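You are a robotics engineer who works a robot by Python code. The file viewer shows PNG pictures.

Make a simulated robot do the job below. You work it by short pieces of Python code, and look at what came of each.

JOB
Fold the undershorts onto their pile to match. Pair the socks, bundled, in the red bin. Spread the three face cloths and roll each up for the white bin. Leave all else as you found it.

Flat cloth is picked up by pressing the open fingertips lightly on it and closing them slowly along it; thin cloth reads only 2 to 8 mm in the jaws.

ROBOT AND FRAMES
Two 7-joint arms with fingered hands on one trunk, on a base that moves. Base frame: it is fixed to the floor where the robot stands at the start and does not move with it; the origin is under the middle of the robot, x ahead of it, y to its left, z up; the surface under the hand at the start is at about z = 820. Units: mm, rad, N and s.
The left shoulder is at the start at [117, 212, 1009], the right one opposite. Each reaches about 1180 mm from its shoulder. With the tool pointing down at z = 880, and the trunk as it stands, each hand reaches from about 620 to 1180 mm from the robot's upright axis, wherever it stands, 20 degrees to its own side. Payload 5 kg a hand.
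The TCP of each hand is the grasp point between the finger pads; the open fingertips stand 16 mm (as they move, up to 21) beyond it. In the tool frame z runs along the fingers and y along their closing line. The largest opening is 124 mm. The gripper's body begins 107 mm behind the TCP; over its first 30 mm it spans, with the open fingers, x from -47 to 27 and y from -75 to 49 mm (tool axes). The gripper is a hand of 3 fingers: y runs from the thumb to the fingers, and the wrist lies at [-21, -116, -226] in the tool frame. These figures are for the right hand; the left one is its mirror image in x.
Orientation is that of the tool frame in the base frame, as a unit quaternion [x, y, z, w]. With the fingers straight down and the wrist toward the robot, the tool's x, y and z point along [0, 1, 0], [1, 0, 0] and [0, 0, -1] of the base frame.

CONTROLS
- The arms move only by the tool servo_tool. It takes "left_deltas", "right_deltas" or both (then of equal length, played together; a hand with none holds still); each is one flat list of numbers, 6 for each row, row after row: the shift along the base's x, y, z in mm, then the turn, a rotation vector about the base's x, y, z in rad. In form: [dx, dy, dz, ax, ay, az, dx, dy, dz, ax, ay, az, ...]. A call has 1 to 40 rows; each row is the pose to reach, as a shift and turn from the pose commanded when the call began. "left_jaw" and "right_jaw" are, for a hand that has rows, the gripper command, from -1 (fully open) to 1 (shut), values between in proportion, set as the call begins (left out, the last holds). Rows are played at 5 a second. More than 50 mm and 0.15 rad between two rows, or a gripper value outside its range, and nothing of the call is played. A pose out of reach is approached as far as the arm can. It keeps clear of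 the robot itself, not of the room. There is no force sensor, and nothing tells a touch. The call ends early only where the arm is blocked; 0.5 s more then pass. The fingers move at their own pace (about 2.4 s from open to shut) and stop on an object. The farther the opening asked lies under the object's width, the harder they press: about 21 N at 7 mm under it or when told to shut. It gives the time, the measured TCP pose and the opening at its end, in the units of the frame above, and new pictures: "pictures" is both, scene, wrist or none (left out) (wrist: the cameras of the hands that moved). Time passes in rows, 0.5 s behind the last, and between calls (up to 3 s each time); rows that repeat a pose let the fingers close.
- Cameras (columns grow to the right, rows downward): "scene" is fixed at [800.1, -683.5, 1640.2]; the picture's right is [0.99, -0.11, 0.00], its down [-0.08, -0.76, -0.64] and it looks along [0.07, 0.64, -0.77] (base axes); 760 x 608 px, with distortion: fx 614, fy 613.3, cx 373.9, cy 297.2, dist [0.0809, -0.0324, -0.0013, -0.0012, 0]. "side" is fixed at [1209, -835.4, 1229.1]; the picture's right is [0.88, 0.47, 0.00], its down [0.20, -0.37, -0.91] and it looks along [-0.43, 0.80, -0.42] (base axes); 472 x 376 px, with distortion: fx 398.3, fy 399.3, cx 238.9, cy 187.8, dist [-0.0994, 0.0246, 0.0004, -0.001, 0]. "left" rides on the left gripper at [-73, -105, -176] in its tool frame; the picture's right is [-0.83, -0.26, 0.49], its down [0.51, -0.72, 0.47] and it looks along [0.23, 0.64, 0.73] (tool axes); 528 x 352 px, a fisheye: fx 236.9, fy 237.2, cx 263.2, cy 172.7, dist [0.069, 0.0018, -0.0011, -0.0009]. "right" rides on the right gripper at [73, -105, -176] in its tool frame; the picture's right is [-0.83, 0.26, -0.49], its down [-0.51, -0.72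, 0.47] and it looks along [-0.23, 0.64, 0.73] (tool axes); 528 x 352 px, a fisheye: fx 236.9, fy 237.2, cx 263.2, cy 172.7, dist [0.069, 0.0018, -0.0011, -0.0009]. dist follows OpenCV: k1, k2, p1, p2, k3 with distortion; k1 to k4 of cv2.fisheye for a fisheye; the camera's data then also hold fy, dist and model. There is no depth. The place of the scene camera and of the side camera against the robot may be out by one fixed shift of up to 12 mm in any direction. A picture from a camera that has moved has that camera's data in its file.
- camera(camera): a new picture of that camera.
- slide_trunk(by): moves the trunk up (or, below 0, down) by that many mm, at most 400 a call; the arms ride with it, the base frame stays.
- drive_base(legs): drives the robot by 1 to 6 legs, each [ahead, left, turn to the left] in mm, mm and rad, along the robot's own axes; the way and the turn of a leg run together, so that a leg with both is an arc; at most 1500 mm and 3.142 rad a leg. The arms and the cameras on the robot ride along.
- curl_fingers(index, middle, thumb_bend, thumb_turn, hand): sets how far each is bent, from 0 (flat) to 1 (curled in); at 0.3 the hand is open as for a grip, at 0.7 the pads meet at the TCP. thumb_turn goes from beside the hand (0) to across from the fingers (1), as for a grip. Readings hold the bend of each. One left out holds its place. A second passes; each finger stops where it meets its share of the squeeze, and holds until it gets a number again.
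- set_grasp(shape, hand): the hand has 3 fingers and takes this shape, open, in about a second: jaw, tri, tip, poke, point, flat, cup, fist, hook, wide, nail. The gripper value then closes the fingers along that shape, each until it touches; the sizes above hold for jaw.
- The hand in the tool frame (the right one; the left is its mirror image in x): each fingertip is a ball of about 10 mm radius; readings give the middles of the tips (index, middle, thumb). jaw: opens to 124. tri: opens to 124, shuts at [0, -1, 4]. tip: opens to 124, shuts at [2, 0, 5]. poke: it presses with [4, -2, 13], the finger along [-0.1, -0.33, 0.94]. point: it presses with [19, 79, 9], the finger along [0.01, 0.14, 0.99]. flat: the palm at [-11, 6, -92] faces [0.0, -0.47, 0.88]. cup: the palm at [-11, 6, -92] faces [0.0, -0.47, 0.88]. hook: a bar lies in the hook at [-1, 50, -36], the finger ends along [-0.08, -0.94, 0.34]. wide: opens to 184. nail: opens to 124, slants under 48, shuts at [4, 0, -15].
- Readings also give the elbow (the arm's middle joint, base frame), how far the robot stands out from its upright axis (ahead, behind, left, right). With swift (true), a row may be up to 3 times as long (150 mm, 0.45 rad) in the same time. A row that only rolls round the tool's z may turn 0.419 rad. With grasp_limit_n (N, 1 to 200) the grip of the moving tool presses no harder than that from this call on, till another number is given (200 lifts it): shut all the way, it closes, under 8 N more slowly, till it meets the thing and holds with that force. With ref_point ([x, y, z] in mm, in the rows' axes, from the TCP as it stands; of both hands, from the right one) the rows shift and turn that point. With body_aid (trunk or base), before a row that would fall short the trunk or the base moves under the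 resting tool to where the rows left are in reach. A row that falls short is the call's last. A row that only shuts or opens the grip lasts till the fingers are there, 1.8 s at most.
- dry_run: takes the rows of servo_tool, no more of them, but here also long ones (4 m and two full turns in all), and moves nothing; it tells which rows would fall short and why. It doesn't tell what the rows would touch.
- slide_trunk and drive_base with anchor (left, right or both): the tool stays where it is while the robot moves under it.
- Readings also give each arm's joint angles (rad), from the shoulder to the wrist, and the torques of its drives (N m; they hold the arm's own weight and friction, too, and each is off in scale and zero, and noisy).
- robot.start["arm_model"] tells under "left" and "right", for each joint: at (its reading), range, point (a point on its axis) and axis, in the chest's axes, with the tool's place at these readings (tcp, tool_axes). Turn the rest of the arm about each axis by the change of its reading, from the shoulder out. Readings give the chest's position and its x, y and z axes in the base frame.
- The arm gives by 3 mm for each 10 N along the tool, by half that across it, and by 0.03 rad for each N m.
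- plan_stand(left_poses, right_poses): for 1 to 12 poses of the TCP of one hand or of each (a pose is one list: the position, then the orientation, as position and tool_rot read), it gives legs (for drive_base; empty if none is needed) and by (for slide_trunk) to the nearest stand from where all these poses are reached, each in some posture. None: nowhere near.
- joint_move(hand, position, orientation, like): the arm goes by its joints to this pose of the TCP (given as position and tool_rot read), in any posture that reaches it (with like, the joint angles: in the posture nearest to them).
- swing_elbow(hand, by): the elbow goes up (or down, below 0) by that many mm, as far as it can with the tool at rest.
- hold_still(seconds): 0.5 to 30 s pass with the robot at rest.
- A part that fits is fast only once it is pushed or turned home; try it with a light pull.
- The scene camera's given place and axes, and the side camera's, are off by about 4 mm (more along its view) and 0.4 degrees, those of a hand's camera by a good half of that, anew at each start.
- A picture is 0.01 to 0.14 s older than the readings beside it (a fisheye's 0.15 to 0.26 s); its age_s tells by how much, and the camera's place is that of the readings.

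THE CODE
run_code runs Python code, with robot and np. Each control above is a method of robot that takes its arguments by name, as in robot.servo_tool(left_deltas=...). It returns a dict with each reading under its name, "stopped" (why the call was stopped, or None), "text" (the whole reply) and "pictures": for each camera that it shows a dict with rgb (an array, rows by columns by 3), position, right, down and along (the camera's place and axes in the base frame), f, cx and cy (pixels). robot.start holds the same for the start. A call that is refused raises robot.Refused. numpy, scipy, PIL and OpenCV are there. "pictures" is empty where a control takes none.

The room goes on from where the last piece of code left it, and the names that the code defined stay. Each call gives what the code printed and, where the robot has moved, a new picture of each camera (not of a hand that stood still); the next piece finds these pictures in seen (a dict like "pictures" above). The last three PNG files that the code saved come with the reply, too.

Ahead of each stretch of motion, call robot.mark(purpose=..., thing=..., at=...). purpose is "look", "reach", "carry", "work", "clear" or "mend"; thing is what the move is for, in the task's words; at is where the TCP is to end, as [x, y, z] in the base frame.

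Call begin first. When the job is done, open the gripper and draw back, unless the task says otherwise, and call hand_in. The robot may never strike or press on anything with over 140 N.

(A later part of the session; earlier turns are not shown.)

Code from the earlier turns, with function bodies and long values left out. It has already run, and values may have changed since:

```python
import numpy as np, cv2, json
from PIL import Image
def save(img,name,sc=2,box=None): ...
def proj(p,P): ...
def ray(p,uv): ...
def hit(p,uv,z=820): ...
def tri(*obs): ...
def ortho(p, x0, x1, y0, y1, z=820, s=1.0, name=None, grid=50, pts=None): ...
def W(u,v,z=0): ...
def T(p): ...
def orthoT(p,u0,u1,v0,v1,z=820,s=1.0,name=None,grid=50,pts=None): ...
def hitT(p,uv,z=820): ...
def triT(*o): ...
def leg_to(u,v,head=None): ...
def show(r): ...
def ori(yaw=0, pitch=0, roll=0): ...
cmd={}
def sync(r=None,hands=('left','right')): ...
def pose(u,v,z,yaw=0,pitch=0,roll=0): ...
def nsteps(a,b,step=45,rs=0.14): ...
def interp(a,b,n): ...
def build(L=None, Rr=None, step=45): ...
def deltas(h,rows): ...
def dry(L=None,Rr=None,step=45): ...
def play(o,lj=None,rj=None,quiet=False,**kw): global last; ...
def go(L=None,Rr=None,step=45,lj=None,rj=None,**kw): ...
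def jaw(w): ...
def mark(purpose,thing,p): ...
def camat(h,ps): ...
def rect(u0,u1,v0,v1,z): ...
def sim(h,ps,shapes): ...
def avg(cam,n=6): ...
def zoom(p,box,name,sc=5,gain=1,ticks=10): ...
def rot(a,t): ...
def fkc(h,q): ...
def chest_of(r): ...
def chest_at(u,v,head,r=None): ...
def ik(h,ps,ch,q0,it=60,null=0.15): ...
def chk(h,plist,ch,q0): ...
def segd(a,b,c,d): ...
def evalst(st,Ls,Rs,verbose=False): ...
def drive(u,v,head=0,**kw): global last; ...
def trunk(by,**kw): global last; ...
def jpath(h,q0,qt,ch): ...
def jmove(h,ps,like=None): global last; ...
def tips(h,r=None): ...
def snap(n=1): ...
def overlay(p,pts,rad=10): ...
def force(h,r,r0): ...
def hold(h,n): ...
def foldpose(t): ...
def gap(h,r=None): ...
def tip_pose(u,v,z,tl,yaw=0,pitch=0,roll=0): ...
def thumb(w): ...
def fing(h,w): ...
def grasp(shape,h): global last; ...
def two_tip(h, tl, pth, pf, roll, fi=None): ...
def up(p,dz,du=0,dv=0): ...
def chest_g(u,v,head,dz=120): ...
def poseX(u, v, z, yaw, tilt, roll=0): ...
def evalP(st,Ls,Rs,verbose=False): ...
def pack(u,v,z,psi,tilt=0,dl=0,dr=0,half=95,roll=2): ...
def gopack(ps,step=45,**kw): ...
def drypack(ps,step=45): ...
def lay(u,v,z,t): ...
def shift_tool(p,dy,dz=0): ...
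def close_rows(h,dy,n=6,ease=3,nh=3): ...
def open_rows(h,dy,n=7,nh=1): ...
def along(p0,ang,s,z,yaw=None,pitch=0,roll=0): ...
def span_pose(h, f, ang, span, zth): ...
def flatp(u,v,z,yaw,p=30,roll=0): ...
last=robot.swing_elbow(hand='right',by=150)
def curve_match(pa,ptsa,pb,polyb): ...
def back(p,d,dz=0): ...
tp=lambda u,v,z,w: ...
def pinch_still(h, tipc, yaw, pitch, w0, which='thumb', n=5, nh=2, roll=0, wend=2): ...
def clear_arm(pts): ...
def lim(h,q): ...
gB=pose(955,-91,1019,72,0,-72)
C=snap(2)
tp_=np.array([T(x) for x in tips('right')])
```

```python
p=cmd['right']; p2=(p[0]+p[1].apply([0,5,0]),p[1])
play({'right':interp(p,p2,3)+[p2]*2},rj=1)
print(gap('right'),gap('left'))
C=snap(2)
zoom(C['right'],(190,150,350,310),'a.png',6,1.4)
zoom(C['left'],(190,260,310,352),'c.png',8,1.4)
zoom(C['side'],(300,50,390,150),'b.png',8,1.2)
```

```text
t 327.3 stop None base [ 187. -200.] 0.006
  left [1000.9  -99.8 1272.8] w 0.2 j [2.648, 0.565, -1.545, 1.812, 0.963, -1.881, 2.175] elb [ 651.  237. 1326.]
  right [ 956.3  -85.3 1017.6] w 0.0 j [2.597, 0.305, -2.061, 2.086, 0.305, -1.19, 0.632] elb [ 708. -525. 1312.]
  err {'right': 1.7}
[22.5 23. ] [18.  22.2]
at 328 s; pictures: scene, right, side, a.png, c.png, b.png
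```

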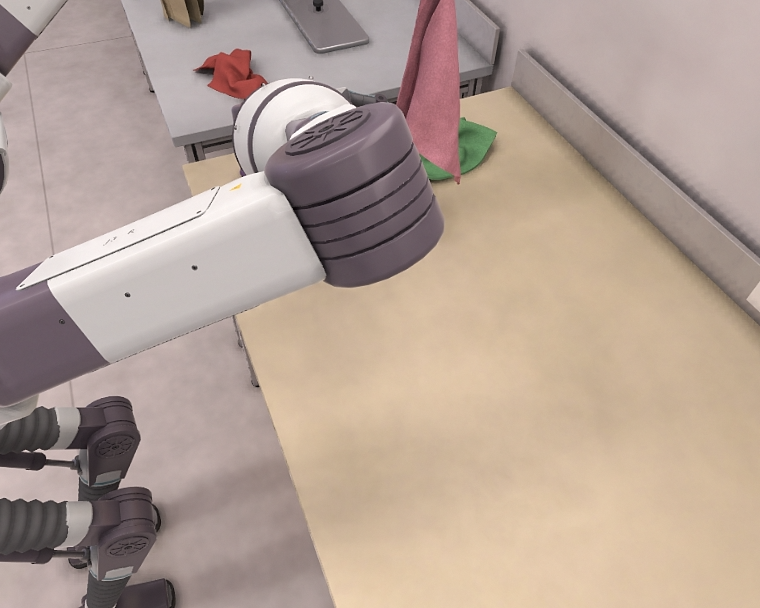

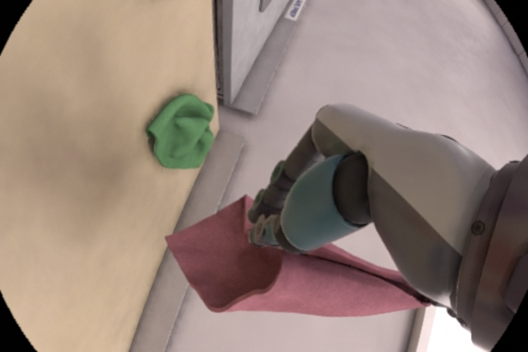

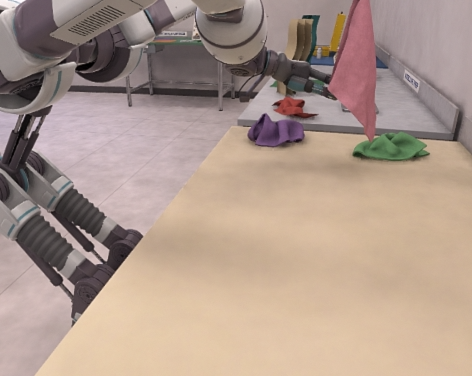

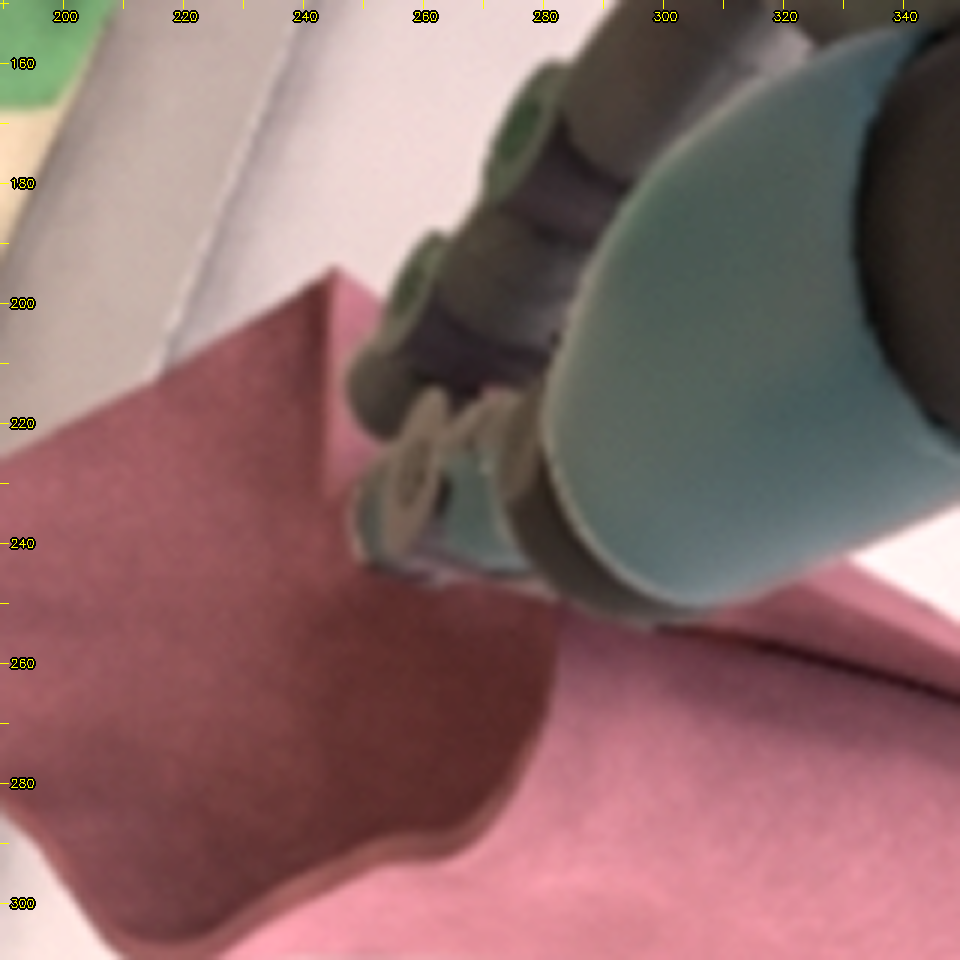

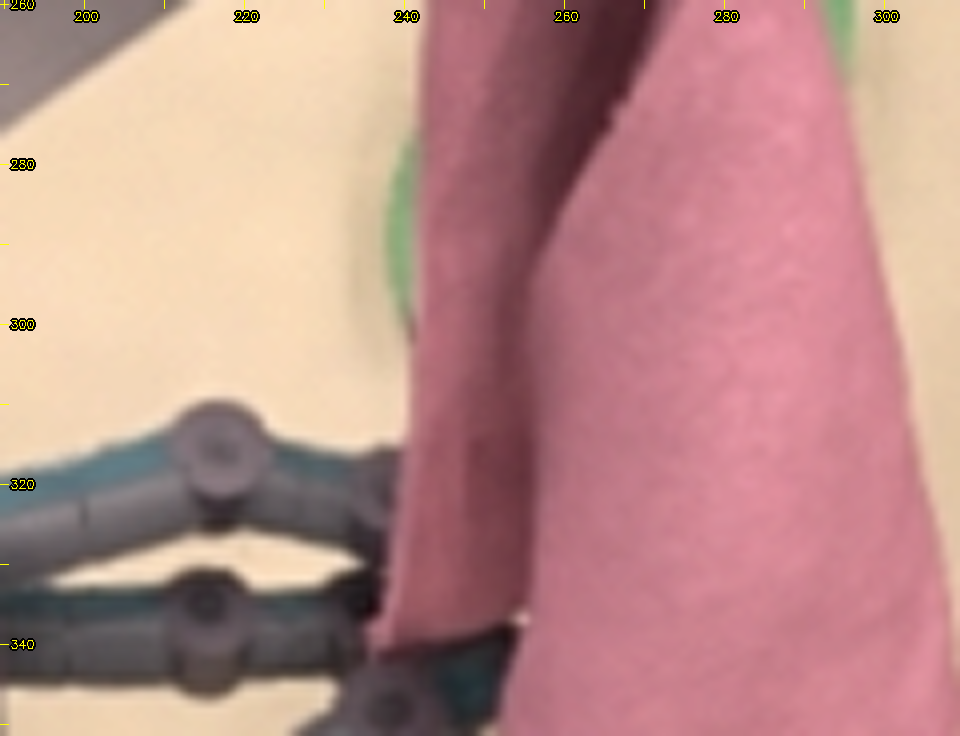

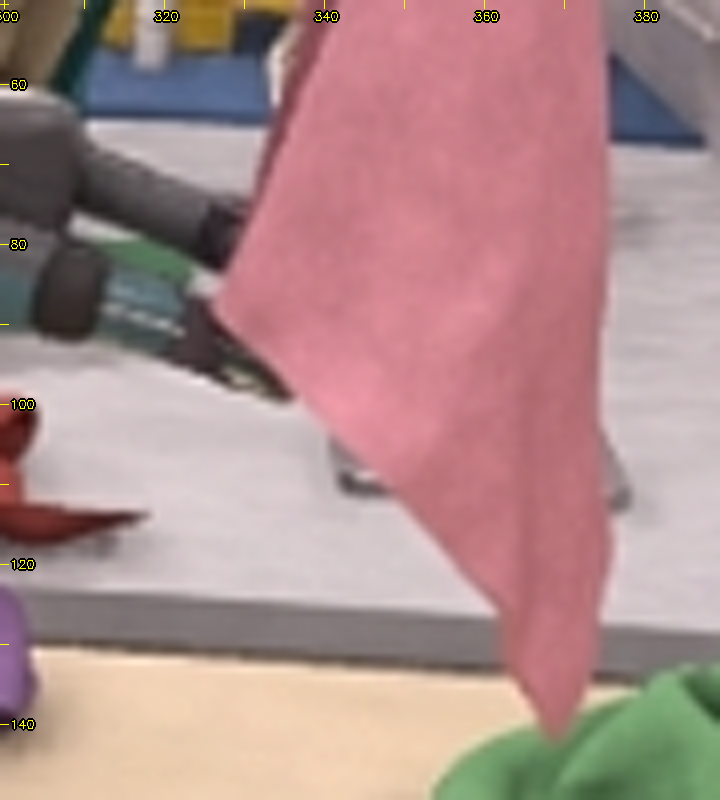

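```python
def caps(h,ps,pts):
    e,w=T(pts[3]),T(pts[5]); f=lambda v:T(ps[0]+ps[1].apply(v)); sx=1 if h=='right' else -1
    S=[(e+(w-e)*t,r) for t,r in zip(np.linspace(0,1,7),[68,50,55,78,78,55,55])]
    S+=[(f([-10*sx,-45,-165]),38),(f([-10*sx,0,-135]),35),(f([-5*sx,35,-100]),30),(f([0,-50,-90]),25),(f([0,45,-45]),22),(f([0,0,0]),20),(f([73*sx,-105,-176]),22)]
    return S
def sim2(Ls,Rs,st=None,n=2):
    ch=chest_of(last) if st is None else chest_g(*st)
    ql=np.array(last['left_joint angles']); qr=np.array(last['right_joint angles']); a0,b0=cmd['left'],cmd['right']
    for a,b in zip(Ls,Rs):
        for aa,bb in zip(interp(a0,a,n) if st is None or a is not Ls[0] else [a],interp(b0,b,n) if st is None or b is not Rs[0] else [b]):
            ql,el,pl=ik('left',aa,ch,ql,25); qr,er,pr=ik('right',bb,ch,qr,25)
        a0,b0=a,b
        A,B=caps('left',a,pl),caps('right',b,pr); d=min(np.linalg.norm(p-q)-r-s for p,r in A for q,s in B)
        print(f'L e{el:.0f} lim{lim("left",ql):.2f} elb{T(pl[3]).round(0)} clr{clear_arm(pl):.0f} | R e{er:.0f} lim{lim("right",qr):.2f} elb{T(pr[3]).round(0)} clr{clear_arm(pr):.0f} | self {d:.0f} dist {np.linalg.norm(a[0]-b[0]):.0f}')
def pair(m,az,el,d,oL,oR):
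    e=np.array([np.cos(np.radians(el))*np.cos(np.radians(az)),np.cos(np.radians(el))*np.sin(np.radians(az)),np.sin(np.radians(el))]); m=np.array(m,float)
    return pose(*(m+e*d/2),*oL),pose(*(m-e*d/2),*oR)
PP=[pair((978,-95,1150),5,60,250,(52,15,-26),(76,0,-68)),pair((976,-95,1150),12,30,246,(42,15,-18),(82,3,-62)),pair((975,-90,1145),15,0,252,(32,15,-8),(90,6,-55)),
    pair((982,-115,1085),15,0,253,(32,15,-6),(92,10,-48)),pair((1015,-235,965),15,0,253,(35,12,-3),(94,15,-38)),pair((1040,-330,868),15,0,253,(38,10,0),(95,20,-28)),pair((1048,-360,846),15,0,253,(38,10,0),(95,22,-25))]
Ls=[p[0] for p in PP]; Rs=[p[1] for p in PP]
sim2(Ls,Rs)
r=dry(Ls,Rs)
```

```text
L e0 lim0.21 elb[ 665.  240. 1293.] clr357 | R e0 lim0.32 elb[ 718. -606. 1120.] clr228 | self 155 dist 250
L e0 lim0.31 elb[ 676.  245. 1254.] clr337 | R e0 lim0.22 elb[ 700. -641. 1100.] clr208 | self 106 dist 246
L e0 lim0.37 elb[ 682.  251. 1219.] clr315 | R e0 lim0.25 elb[ 687. -664. 1112.] clr220 | self 46 dist 252
L e0 lim0.38 elb[ 698.  231. 1195.] clr297 | R e0 lim0.26 elb[ 656. -700. 1057.] clr165 | self 51 dist 253
L e0 lim0.38 elb[ 747.  105. 1154.] clr257 | R e0 lim0.37 elb[ 544. -795. 1013.] clr131 | self 65 dist 253
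L e0 lim0.40 elb[ 755.  -27. 1098.] clr184 | R e0 lim0.61 elb[ 493. -812.  970.] clr97 | self 59 dist 253
L e0 lim0.31 elb[ 747.  -70. 1076.] clr162 | R e0 lim0.71 elb[ 484. -797.  927.] clr64 | self 54 dist 253
every row is in reach
left fingertips at the last pose, as now bent (base frame): [[1227.0, 17.0, 841.0], [1207.0, 33.0, 841.0], [1208.0, 11.0, 839.0]]
right fingertips at the last pose, as now bent (base frame): [[990.0, -108.0, 840.0], [1013.0, -102.0, 848.0], [1005.0, -120.0, 838.0]]
at 331 s; pictures: scene, side
```

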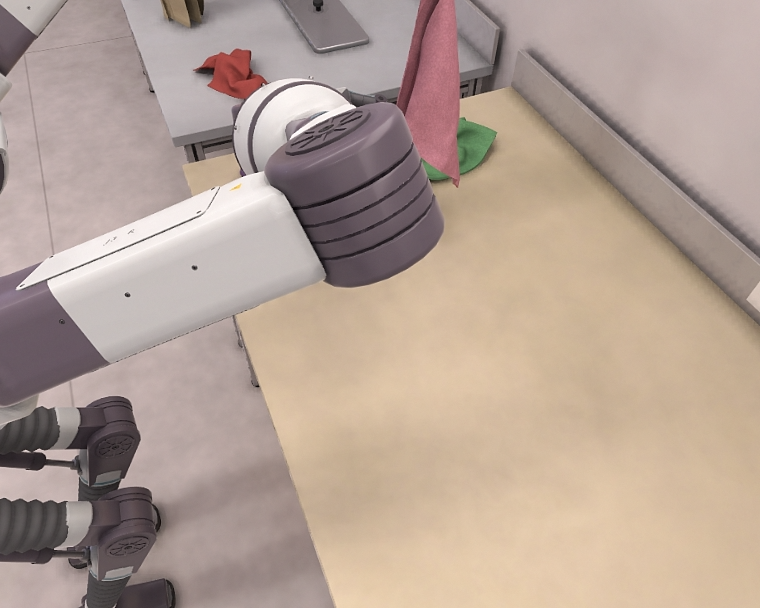

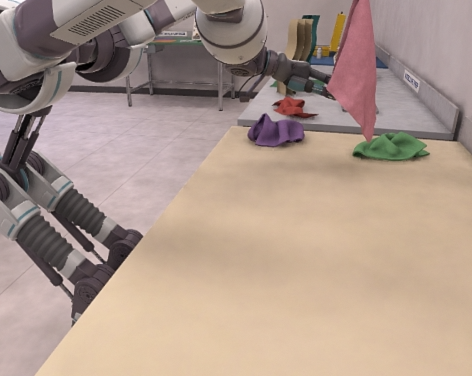

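```python
mark('work','pink face cloth',Rs[-1])
go(Ls[:3],Rs[:3],step=20)
print(gap('left'),gap('right'))
C=snap(1)
zoom(C['side'],(250,0,450,200),'a.png',5,1.2)
```

```text
t 333.8 stop None base [ 187. -200.] 0.006
  left [1095.8  -57.7 1145.6] w 0.2 j [2.52, 0.606, -1.651, 1.621, 0.967, -1.525, 1.573] elb [ 664.  251. 1271.]
  right [ 853.7 -122.6 1144. ] w 0.0 j [2.649, 0.693, -1.71, 2.258, 0.881, -0.78, 0.195] elb [ 626. -689. 1306.]
  err {'left': 1.1, 'right': 1.1}
[18.  22.5] [18.1 23.7]
at 334 s; pictures: scene, right, left, side, a.png
```

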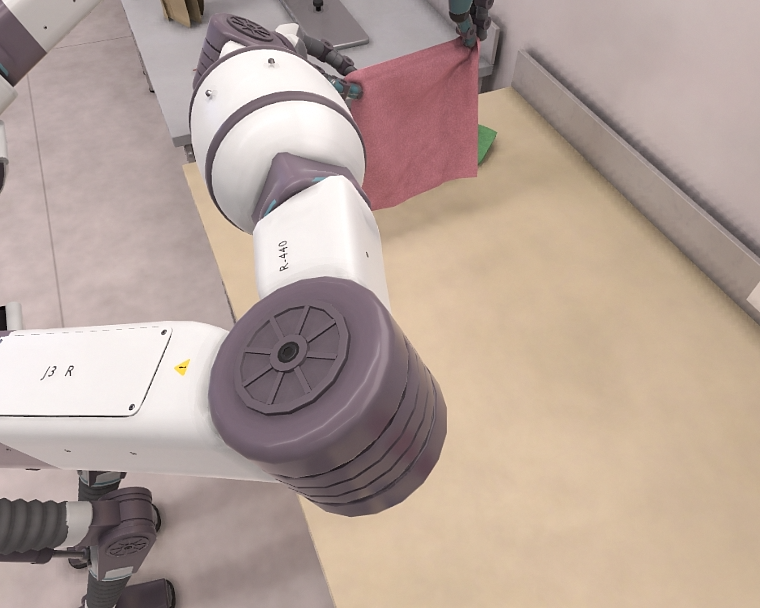

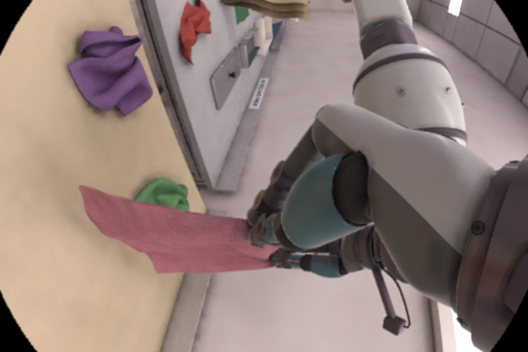

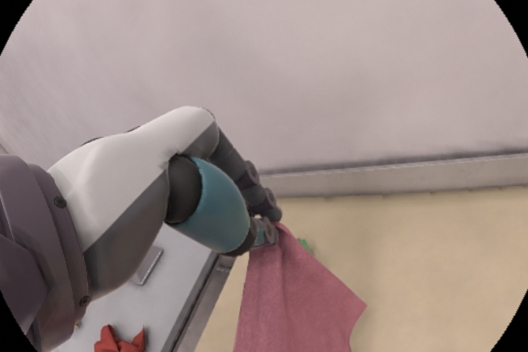

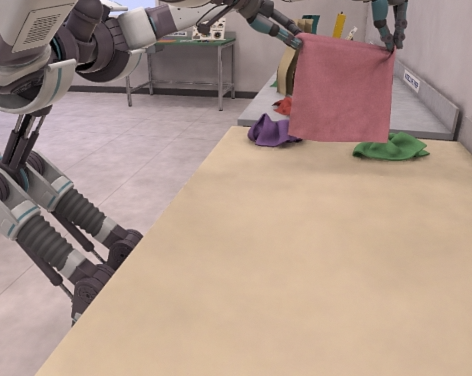

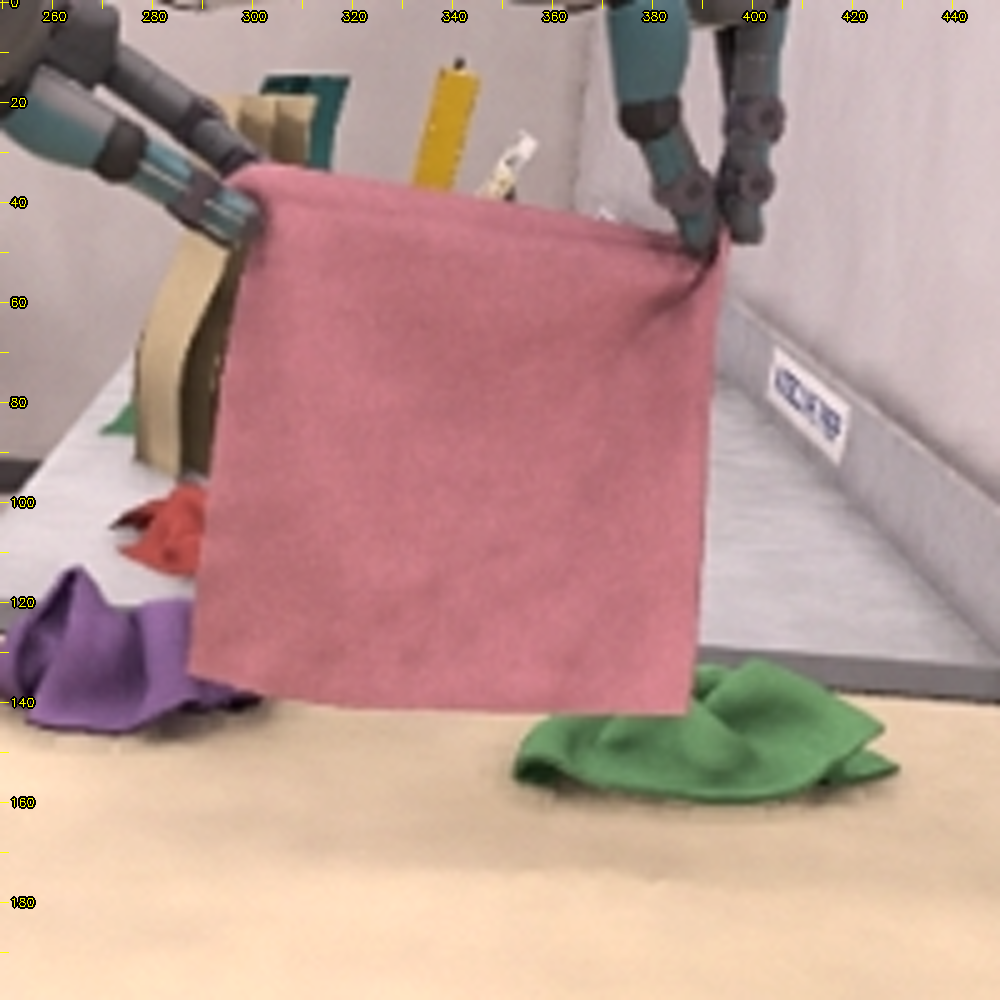

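```python
print(triT((C['scene'],(477,176)),(C['side'],(387,142))))
PP=[pair((978,-110,1090),14,0,251,(34,15,-6),(92,10,-48)),pair((1000,-215,990),12,0,251,(36,12,-3),(93,15,-40)),pair((1018,-320,878),10,0,251,(40,10,0),(94,20,-28)),pair((1024,-355,846),9,0,251,(42,10,0),(94,22,-22))]
Ls=[p[0] for p in PP]; Rs=[p[1] for p in PP]
go(Ls,Rs,step=[22,26,26,14])
print(gap('left'),gap('right'))
C=snap(2)
zoom(C['side'],(250,100,470,280),'a.png',5,1.2)
```

```text
(array([1100.9, -119.7,  907.7]), [0.1, 0.1])
t 342.2 stop None base [ 187. -200.] 0.006
  left [1148.6 -336.6  845.2] w 0.2 j [2.122, -0.106, -1.707, 0.887, 0.812, -1.588, 1.768] elb [ 750.  -74. 1103.]
  right [ 899.7 -372.9  846.8] w 0.0 j [2.009, 1.148, -1.648, 1.876, 2.428, -0.59, -1.576] elb [ 505. -835. 1091.]
  err {'left': 1.6, 'right': 1.9}
[18.  22.4] [17.6 22.3]
at 343 s; pictures: scene, right, left, side, a.png
```

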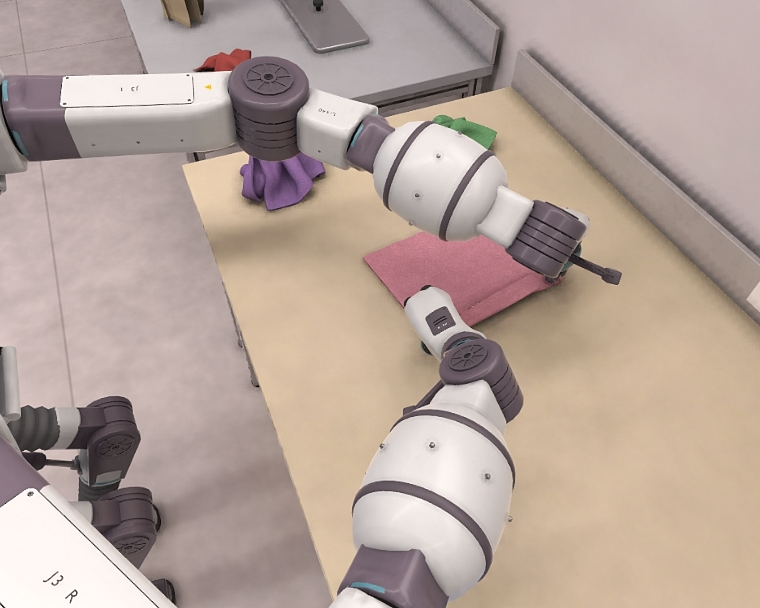

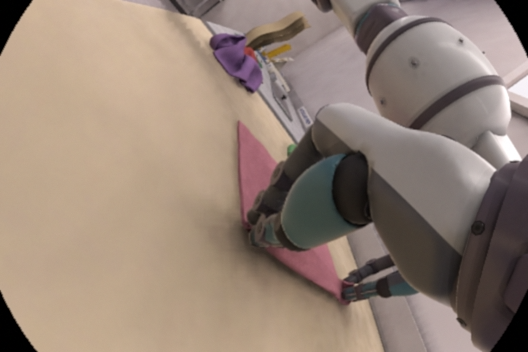

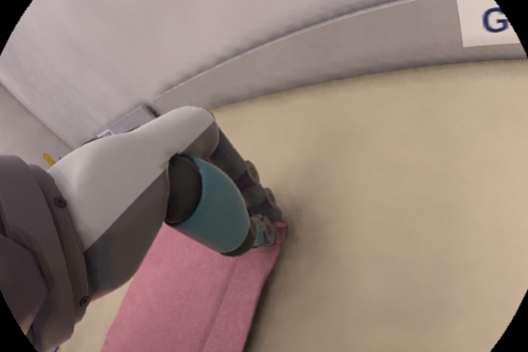

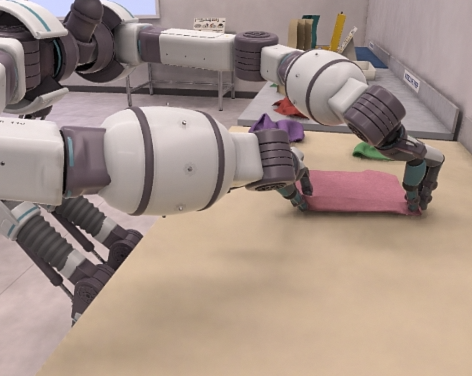

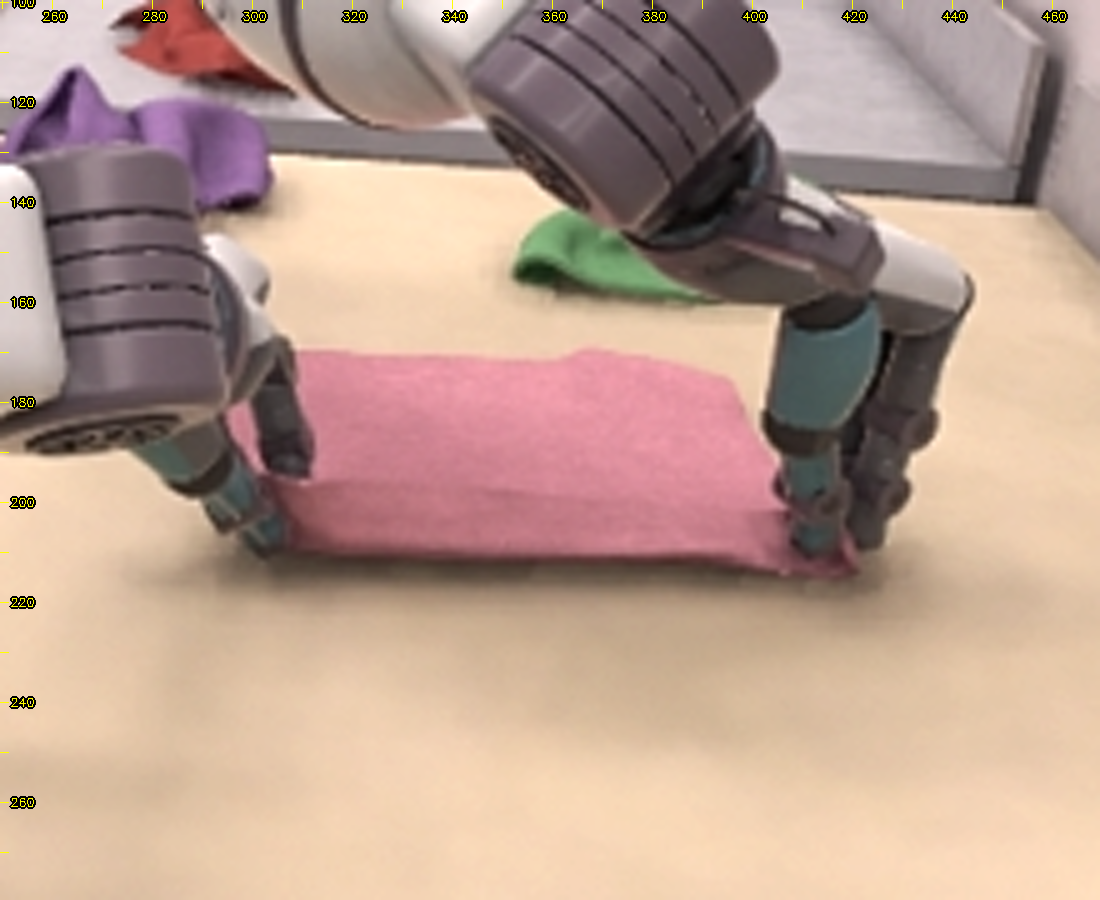

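```python
mark('clear','pink face cloth',pose(820,-360,960))
a,b=cmd['left'],cmd['right']
play({'left':[up(a,1)]*3,'right':[up(b,1,0,-3),up(b,2,0,-6),up(b,3,0,-8)]},lj=jaw(30),rj=jaw(30),quiet=True)
go([up(a,25,8,-4),pose(1100,-250,960,15,10,0)],[up(b,25,-12,-18),pose(850,-420,950,70,15,-10)],step=[12,35])
C=snap(4)
orthoT(C['scene'],800,1220,-440,-20,822,2.2,'a.png',50)
zoom(C['side'],(260,140,470,250),'b.png',6,1.2)
im=np.vstack([zoom(C['left'],(100,100,528,352),None,2,1.3),zoom(C['right'],(100,100,528,352),None,2,1.3)]); Image.fromarray(im).save('c.png')
```

```text
t 345.9 stop None base [ 187. -200.] 0.006
  left [1101.9 -250.4  959.1] w 30.8 j [2.234, 0.312, -1.606, 1.485, 0.82, -1.461, 1.478] elb [ 741.  121. 1159.]
  right [ 848.8 -420.1  948.6] w 31.1 j [2.395, 1.297, -1.819, 2.103, 1.934, -0.635, -0.627] elb [ 440. -866. 1159.]
  err {'left': 2.1, 'right': 1.8}
at 346 s; pictures: scene, right, left, side, a.png, b.png, c.png
```

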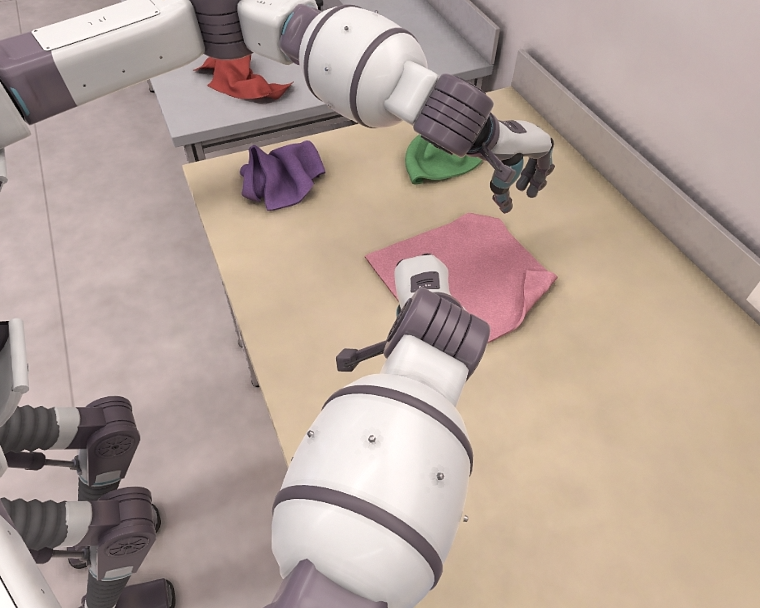

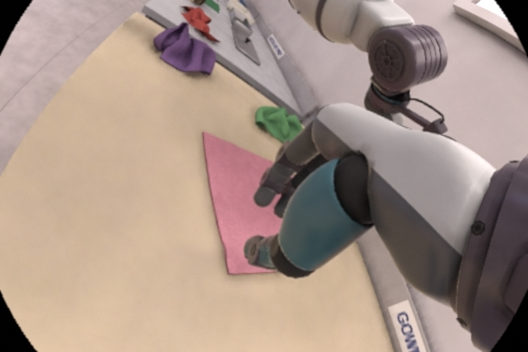

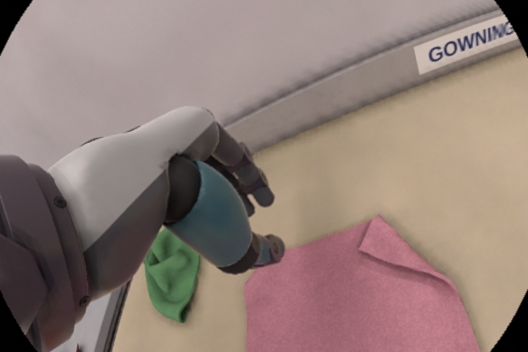

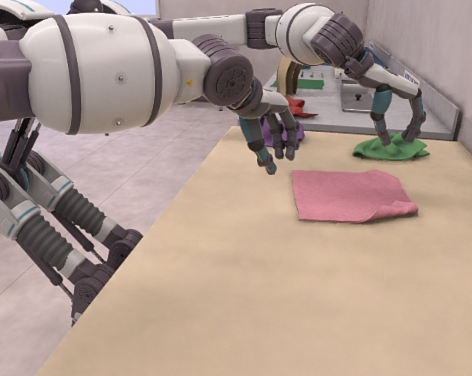

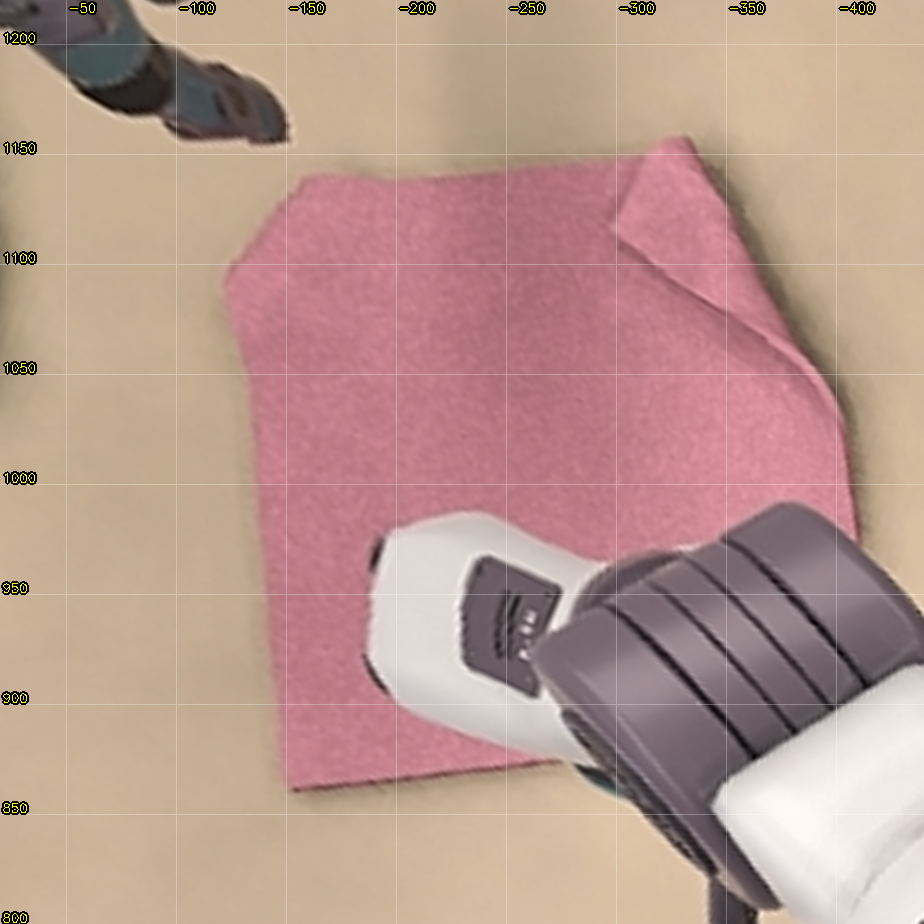

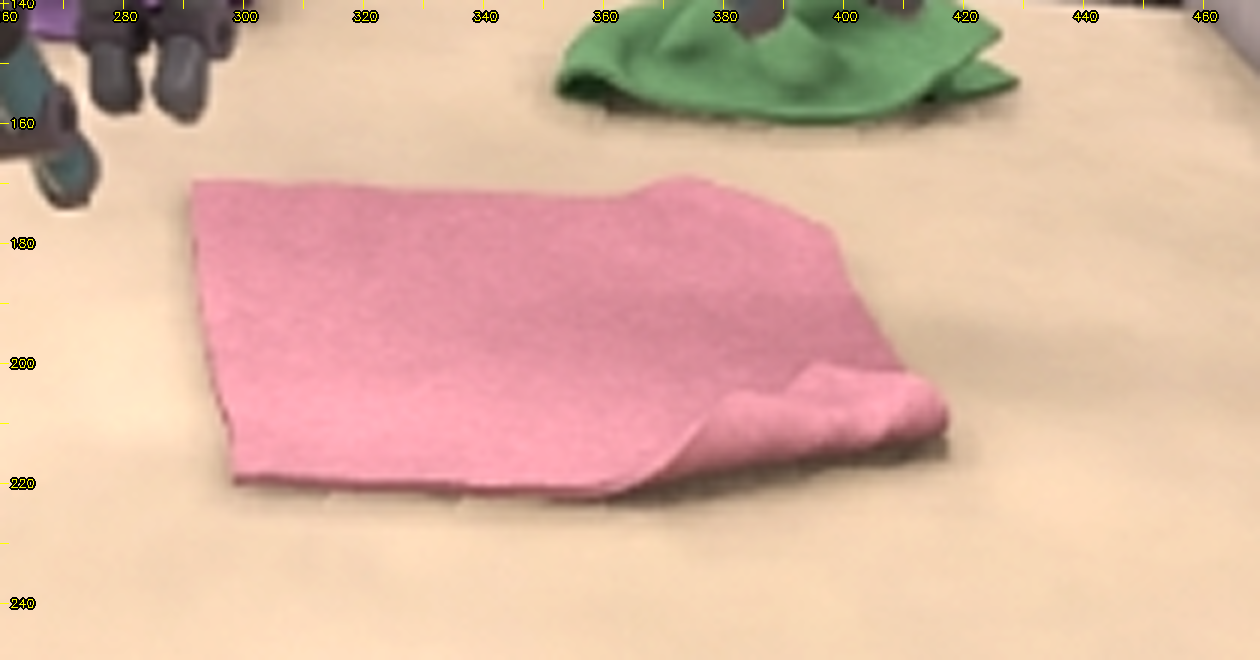

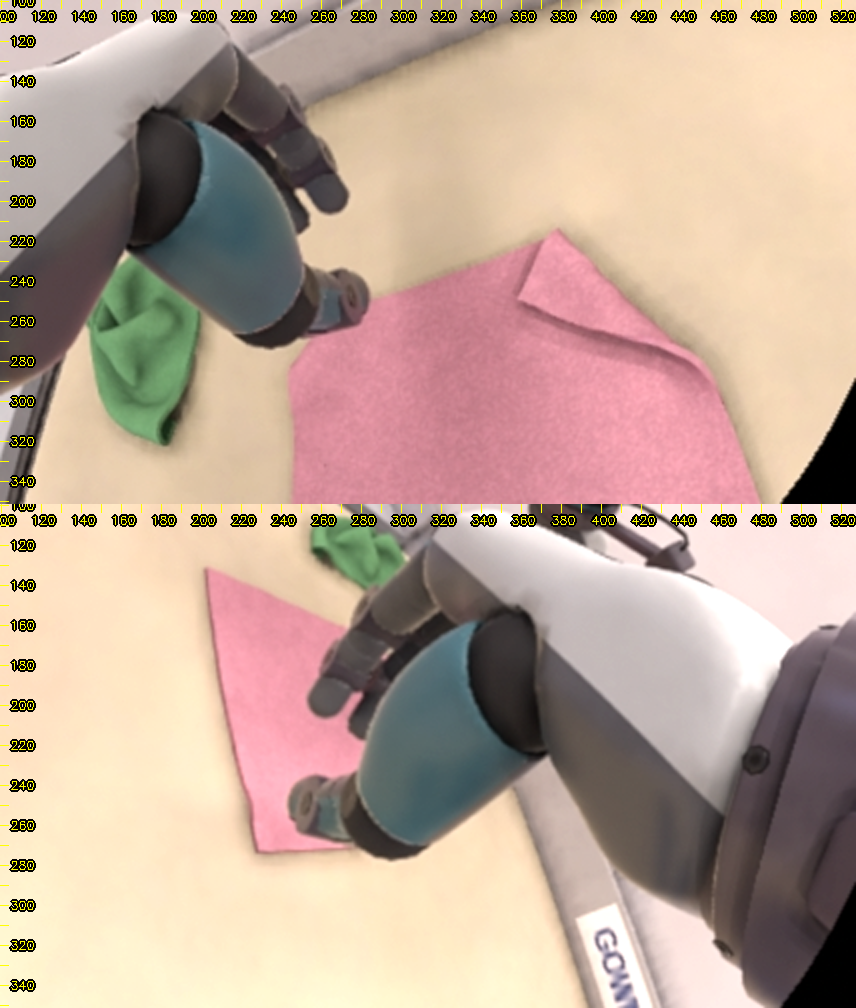

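```python
print(triT((C['left'],(358,249)),(C['side'],(395,200.5))), hitT(C['right'],(227,273),823), hitT(C['right'],(202,131),823))
fl=lambda u,v,z,yaw=-50,p=-6: tip_pose(u,v,z,fing('left',30),yaw,p)
Lw=[fl(1080,-272,870,-45),fl(1083,-283,836),fl(1150,-392,839),fl(1160,-410,880)]
rh=pose(900,-400,930,20,8,0); rh2=pose(905,-410,925,8,3,0)
sim2(Lw,[rh,rh2,rh2,rh2])
```

```text
(array([1107. , -309.7,  834.2]), [2.0, 2.0]) [ 897.  -425.5  823. ] [ 862.7 -160.7  823. ]
L e0 lim0.80 elb[ 728.  164. 1086.] clr194 | R e0 lim0.35 elb[ 513. -829. 1101.] clr219 | self 103 dist 220
L e0 lim0.76 elb[ 728.  147. 1043.] clr151 | R e0 lim0.37 elb[ 537. -813. 1084.] clr202 | self 112 dist 229
L e0 lim0.43 elb[ 750.   -7. 1057.] clr165 | R e0 lim0.37 elb[ 537. -813. 1079.] clr197 | self 49 dist 242
L e0 lim0.37 elb[ 751.  -37. 1085.] clr193 | R e0 lim0.37 elb[ 537. -812. 1077.] clr195 | self 60 dist 239
at 346 s; pictures: none, as the robot has not moved
```

```python
mark('work','pink face cloth',Lw[2])
rh=pose(865,-445,940,35,8,0); rh2=pose(865,-445,935,15,3,0)
go(Lw,[rh,rh2,rh2,rh2],step=[30,12,18,20],quiet=True)
Lh,Rh=pack(905,-292,925,7,0,half=95)
mark('reach','pink face cloth',Rh)
go([pose(1060,-280,930,-20,0),Lh],[pose(890,-415,930,10,2),Rh],step=40,lj=jaw(58),rj=jaw(58))
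C=snap(4)
zoom(C['side'],(260,140,470,250),'b.png',6,1.2)
im=np.vstack([zoom(C['left'],(100,60,528,352),None,2,1.3),zoom(C['right'],(0,60,428,352),None,2,1.3)]); Image.fromarray(im).save('c.png')
a=orthoT(C['left'],800,1220,-480,-80,823,1.8,None,50); b=orthoT(C['right'],800,1220,-480,-80,823,1.8,None,50)
Image.fromarray(np.hstack([a,b])).save('a.png')
```

```text
t 353.6 stop None base [ 187. -200.] 0.006
  left [ 894.1 -197.5  923.2] w 55.2 j [2.283, 0.6, -1.662, 2.068, 0.995, -1.494, 1.642] elb [ 690.  250. 1174.]
  right [ 916.4 -384.6  924.5] w 56.0 j [2.466, 0.991, -1.888, 2.087, 1.114, -1.072, 1.141] elb [ 558. -794. 1207.]
  err {'left': 1.9, 'right': 1.8}
at 354 s; pictures: scene, right, left, side, b.png, c.png, a.png
```

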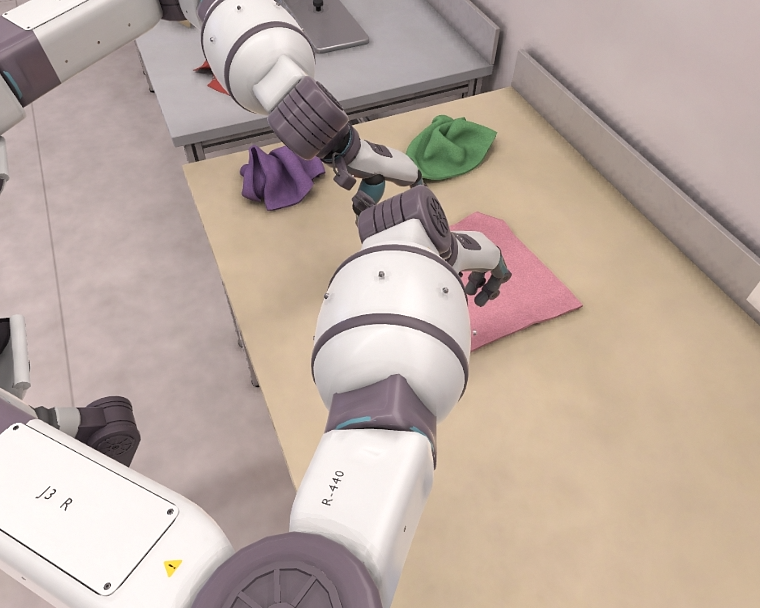

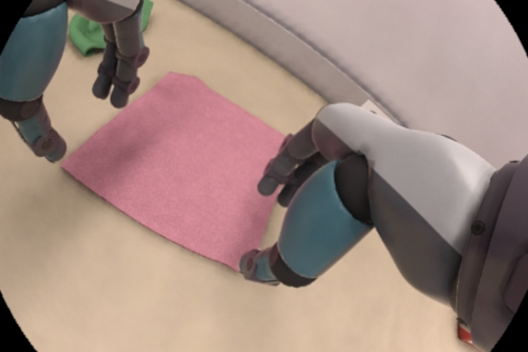

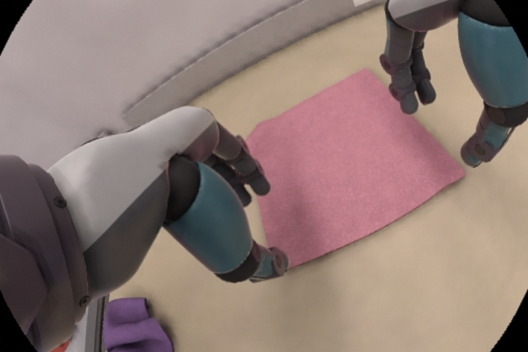

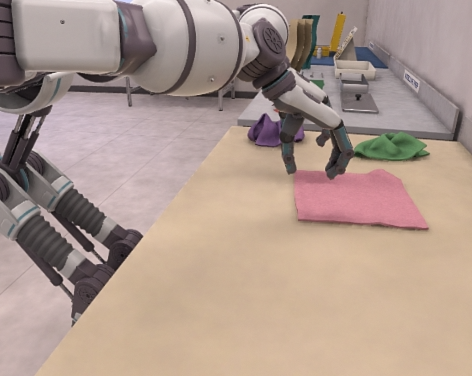

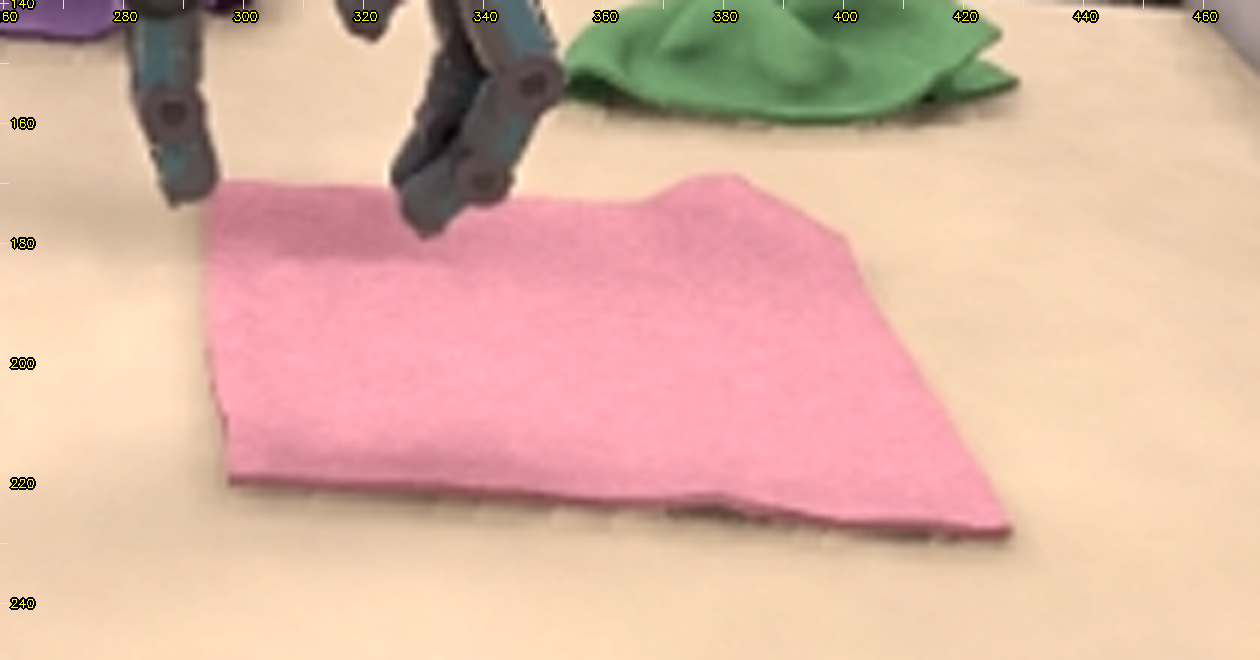

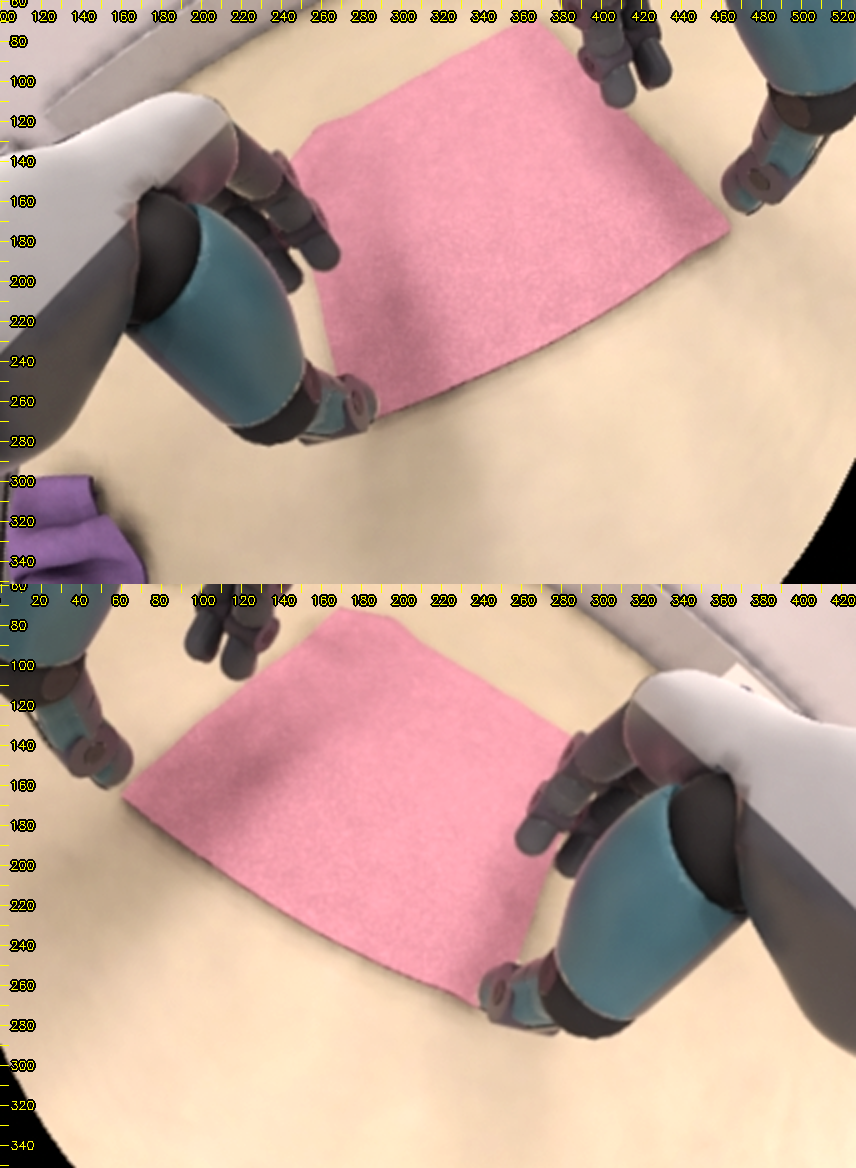

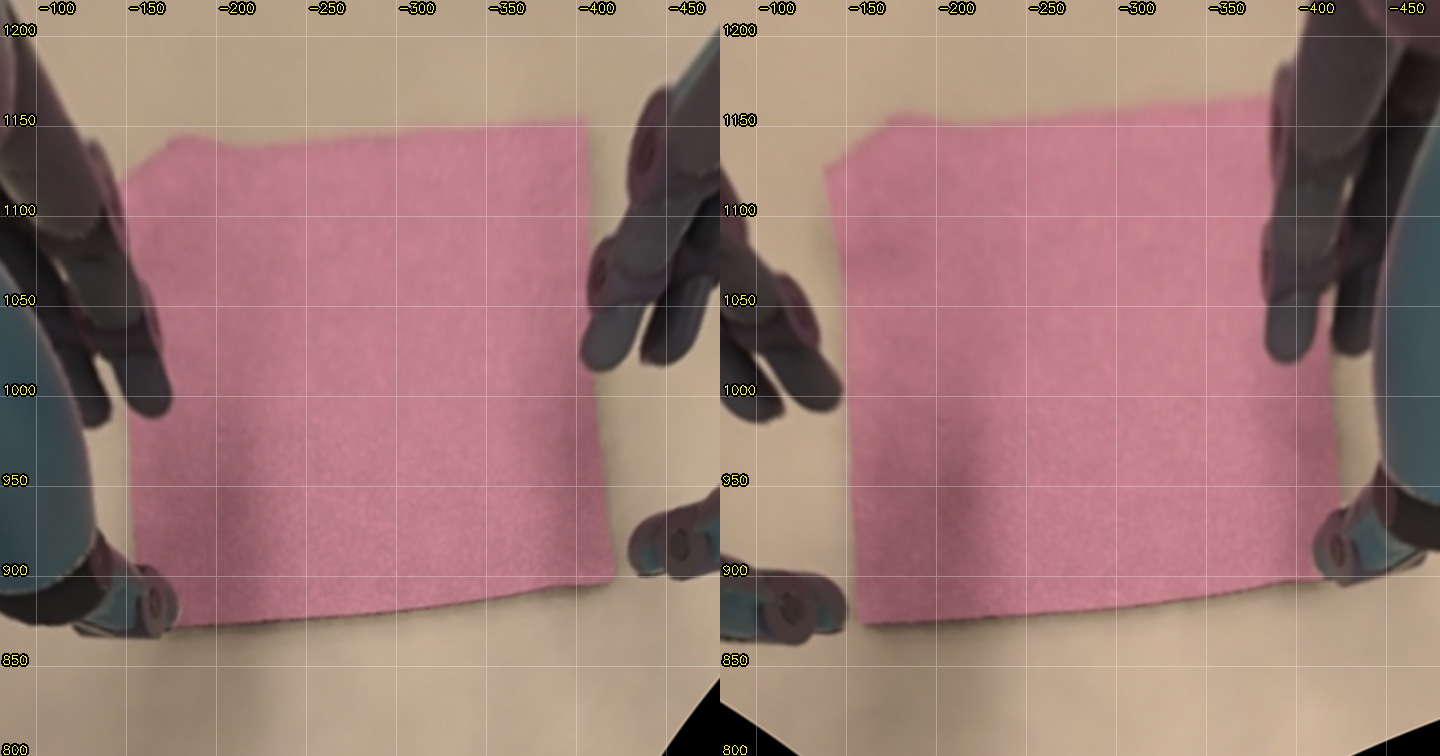

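```python
HF,RO=80,7
PK=lambda u,v,z,psi,t:pack(u,v,z,psi,t,half=HF,roll=RO)
def two(lst): return [p[0] for p in lst],[p[1] for p in lst]
def tipsT(h): return np.array([T(x) for x in tips(h)]).round(0)
Ls,Rs=two([PK(930,-286,865,6,2),PK(930,-286,846,6,2),PK(930,-286,836.5,6,2)])
print(T(Ls[0][1].apply([0,0,1])).round(2),T(Rs[0][1].apply([0,0,1])).round(2))
r=dry(Ls,Rs)
go(Ls,Rs,step=[25,10,5])
print(tipsT('left'),tipsT('right'))
play({'left':close_rows('left',0,n=7,ease=2,nh=2),'right':close_rows('right',0,n=7,ease=2,nh=2)},lj=1,rj=1,grasp_limit_n=14)
print(gap('left'),gap('right'))
C=snap(3)
zoom(C['side'],(260,140,470,250),'b.png',6,1.2)
im=np.vstack([zoom(C['left'],(150,80,528,320),None,3,1.3),zoom(C['right'],(0,80,378,320),None,3,1.3)]); Image.fromarray(im).save('c.png')
```

```text
[ 0.05 -0.12 -0.99] [ 0.02  0.12 -0.99]
every row is in reach
left fingertips at the last pose, as now bent (base frame): [[983.0, 70.0, 833.0], [973.0, 93.0, 830.0], [907.0, 48.0, 830.0]]
right fingertips at the last pose, as now bent (base frame): [[1035.0, -60.0, 833.0], [1045.0, -83.0, 830.0], [966.0, -99.0, 832.0]]
t 355.6 stop None base [ 187. -200.] 0.006
  left [ 922.9 -207.8  837.7] w 56.8 j [2.149, 0.609, -1.714, 2.014, 0.801, -1.333, 1.686] elb [ 689.  255. 1116.]
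  right [ 938.2 -364.8  837.7] w 56.4 j [2.321, 0.953, -1.927, 2.032, 0.929, -0.915, 1.288] elb [ 583. -785. 1162.]
  err {'left': 2.2, 'right': 1.4}
[[ 963. -213.  835.]
 [ 961. -189.  832.]
 [ 884. -213.  833.]] [[ 975. -352.  835.]
 [ 979. -375.  833.]
 [ 900. -369.  834.]]
t 357.9 stop None base [ 187. -200.] 0.006
  left [ 923.4 -207.6  838. ] w 3.6 j [2.149, 0.609, -1.712, 2.016, 0.798, -1.335, 1.688] elb [ 689.  255. 1116.]
  right [ 937.5 -365.6  838.9] w 0.9 j [2.321, 0.955, -1.925, 2.035, 0.927, -0.916, 1.29] elb [ 583. -785. 1162.]
  err {'left': 2.1, 'right': 1.0}
[26.8 31.2] [25.5 31.9]
at 359 s; pictures: scene, right, left, side, b.png, c.png
```

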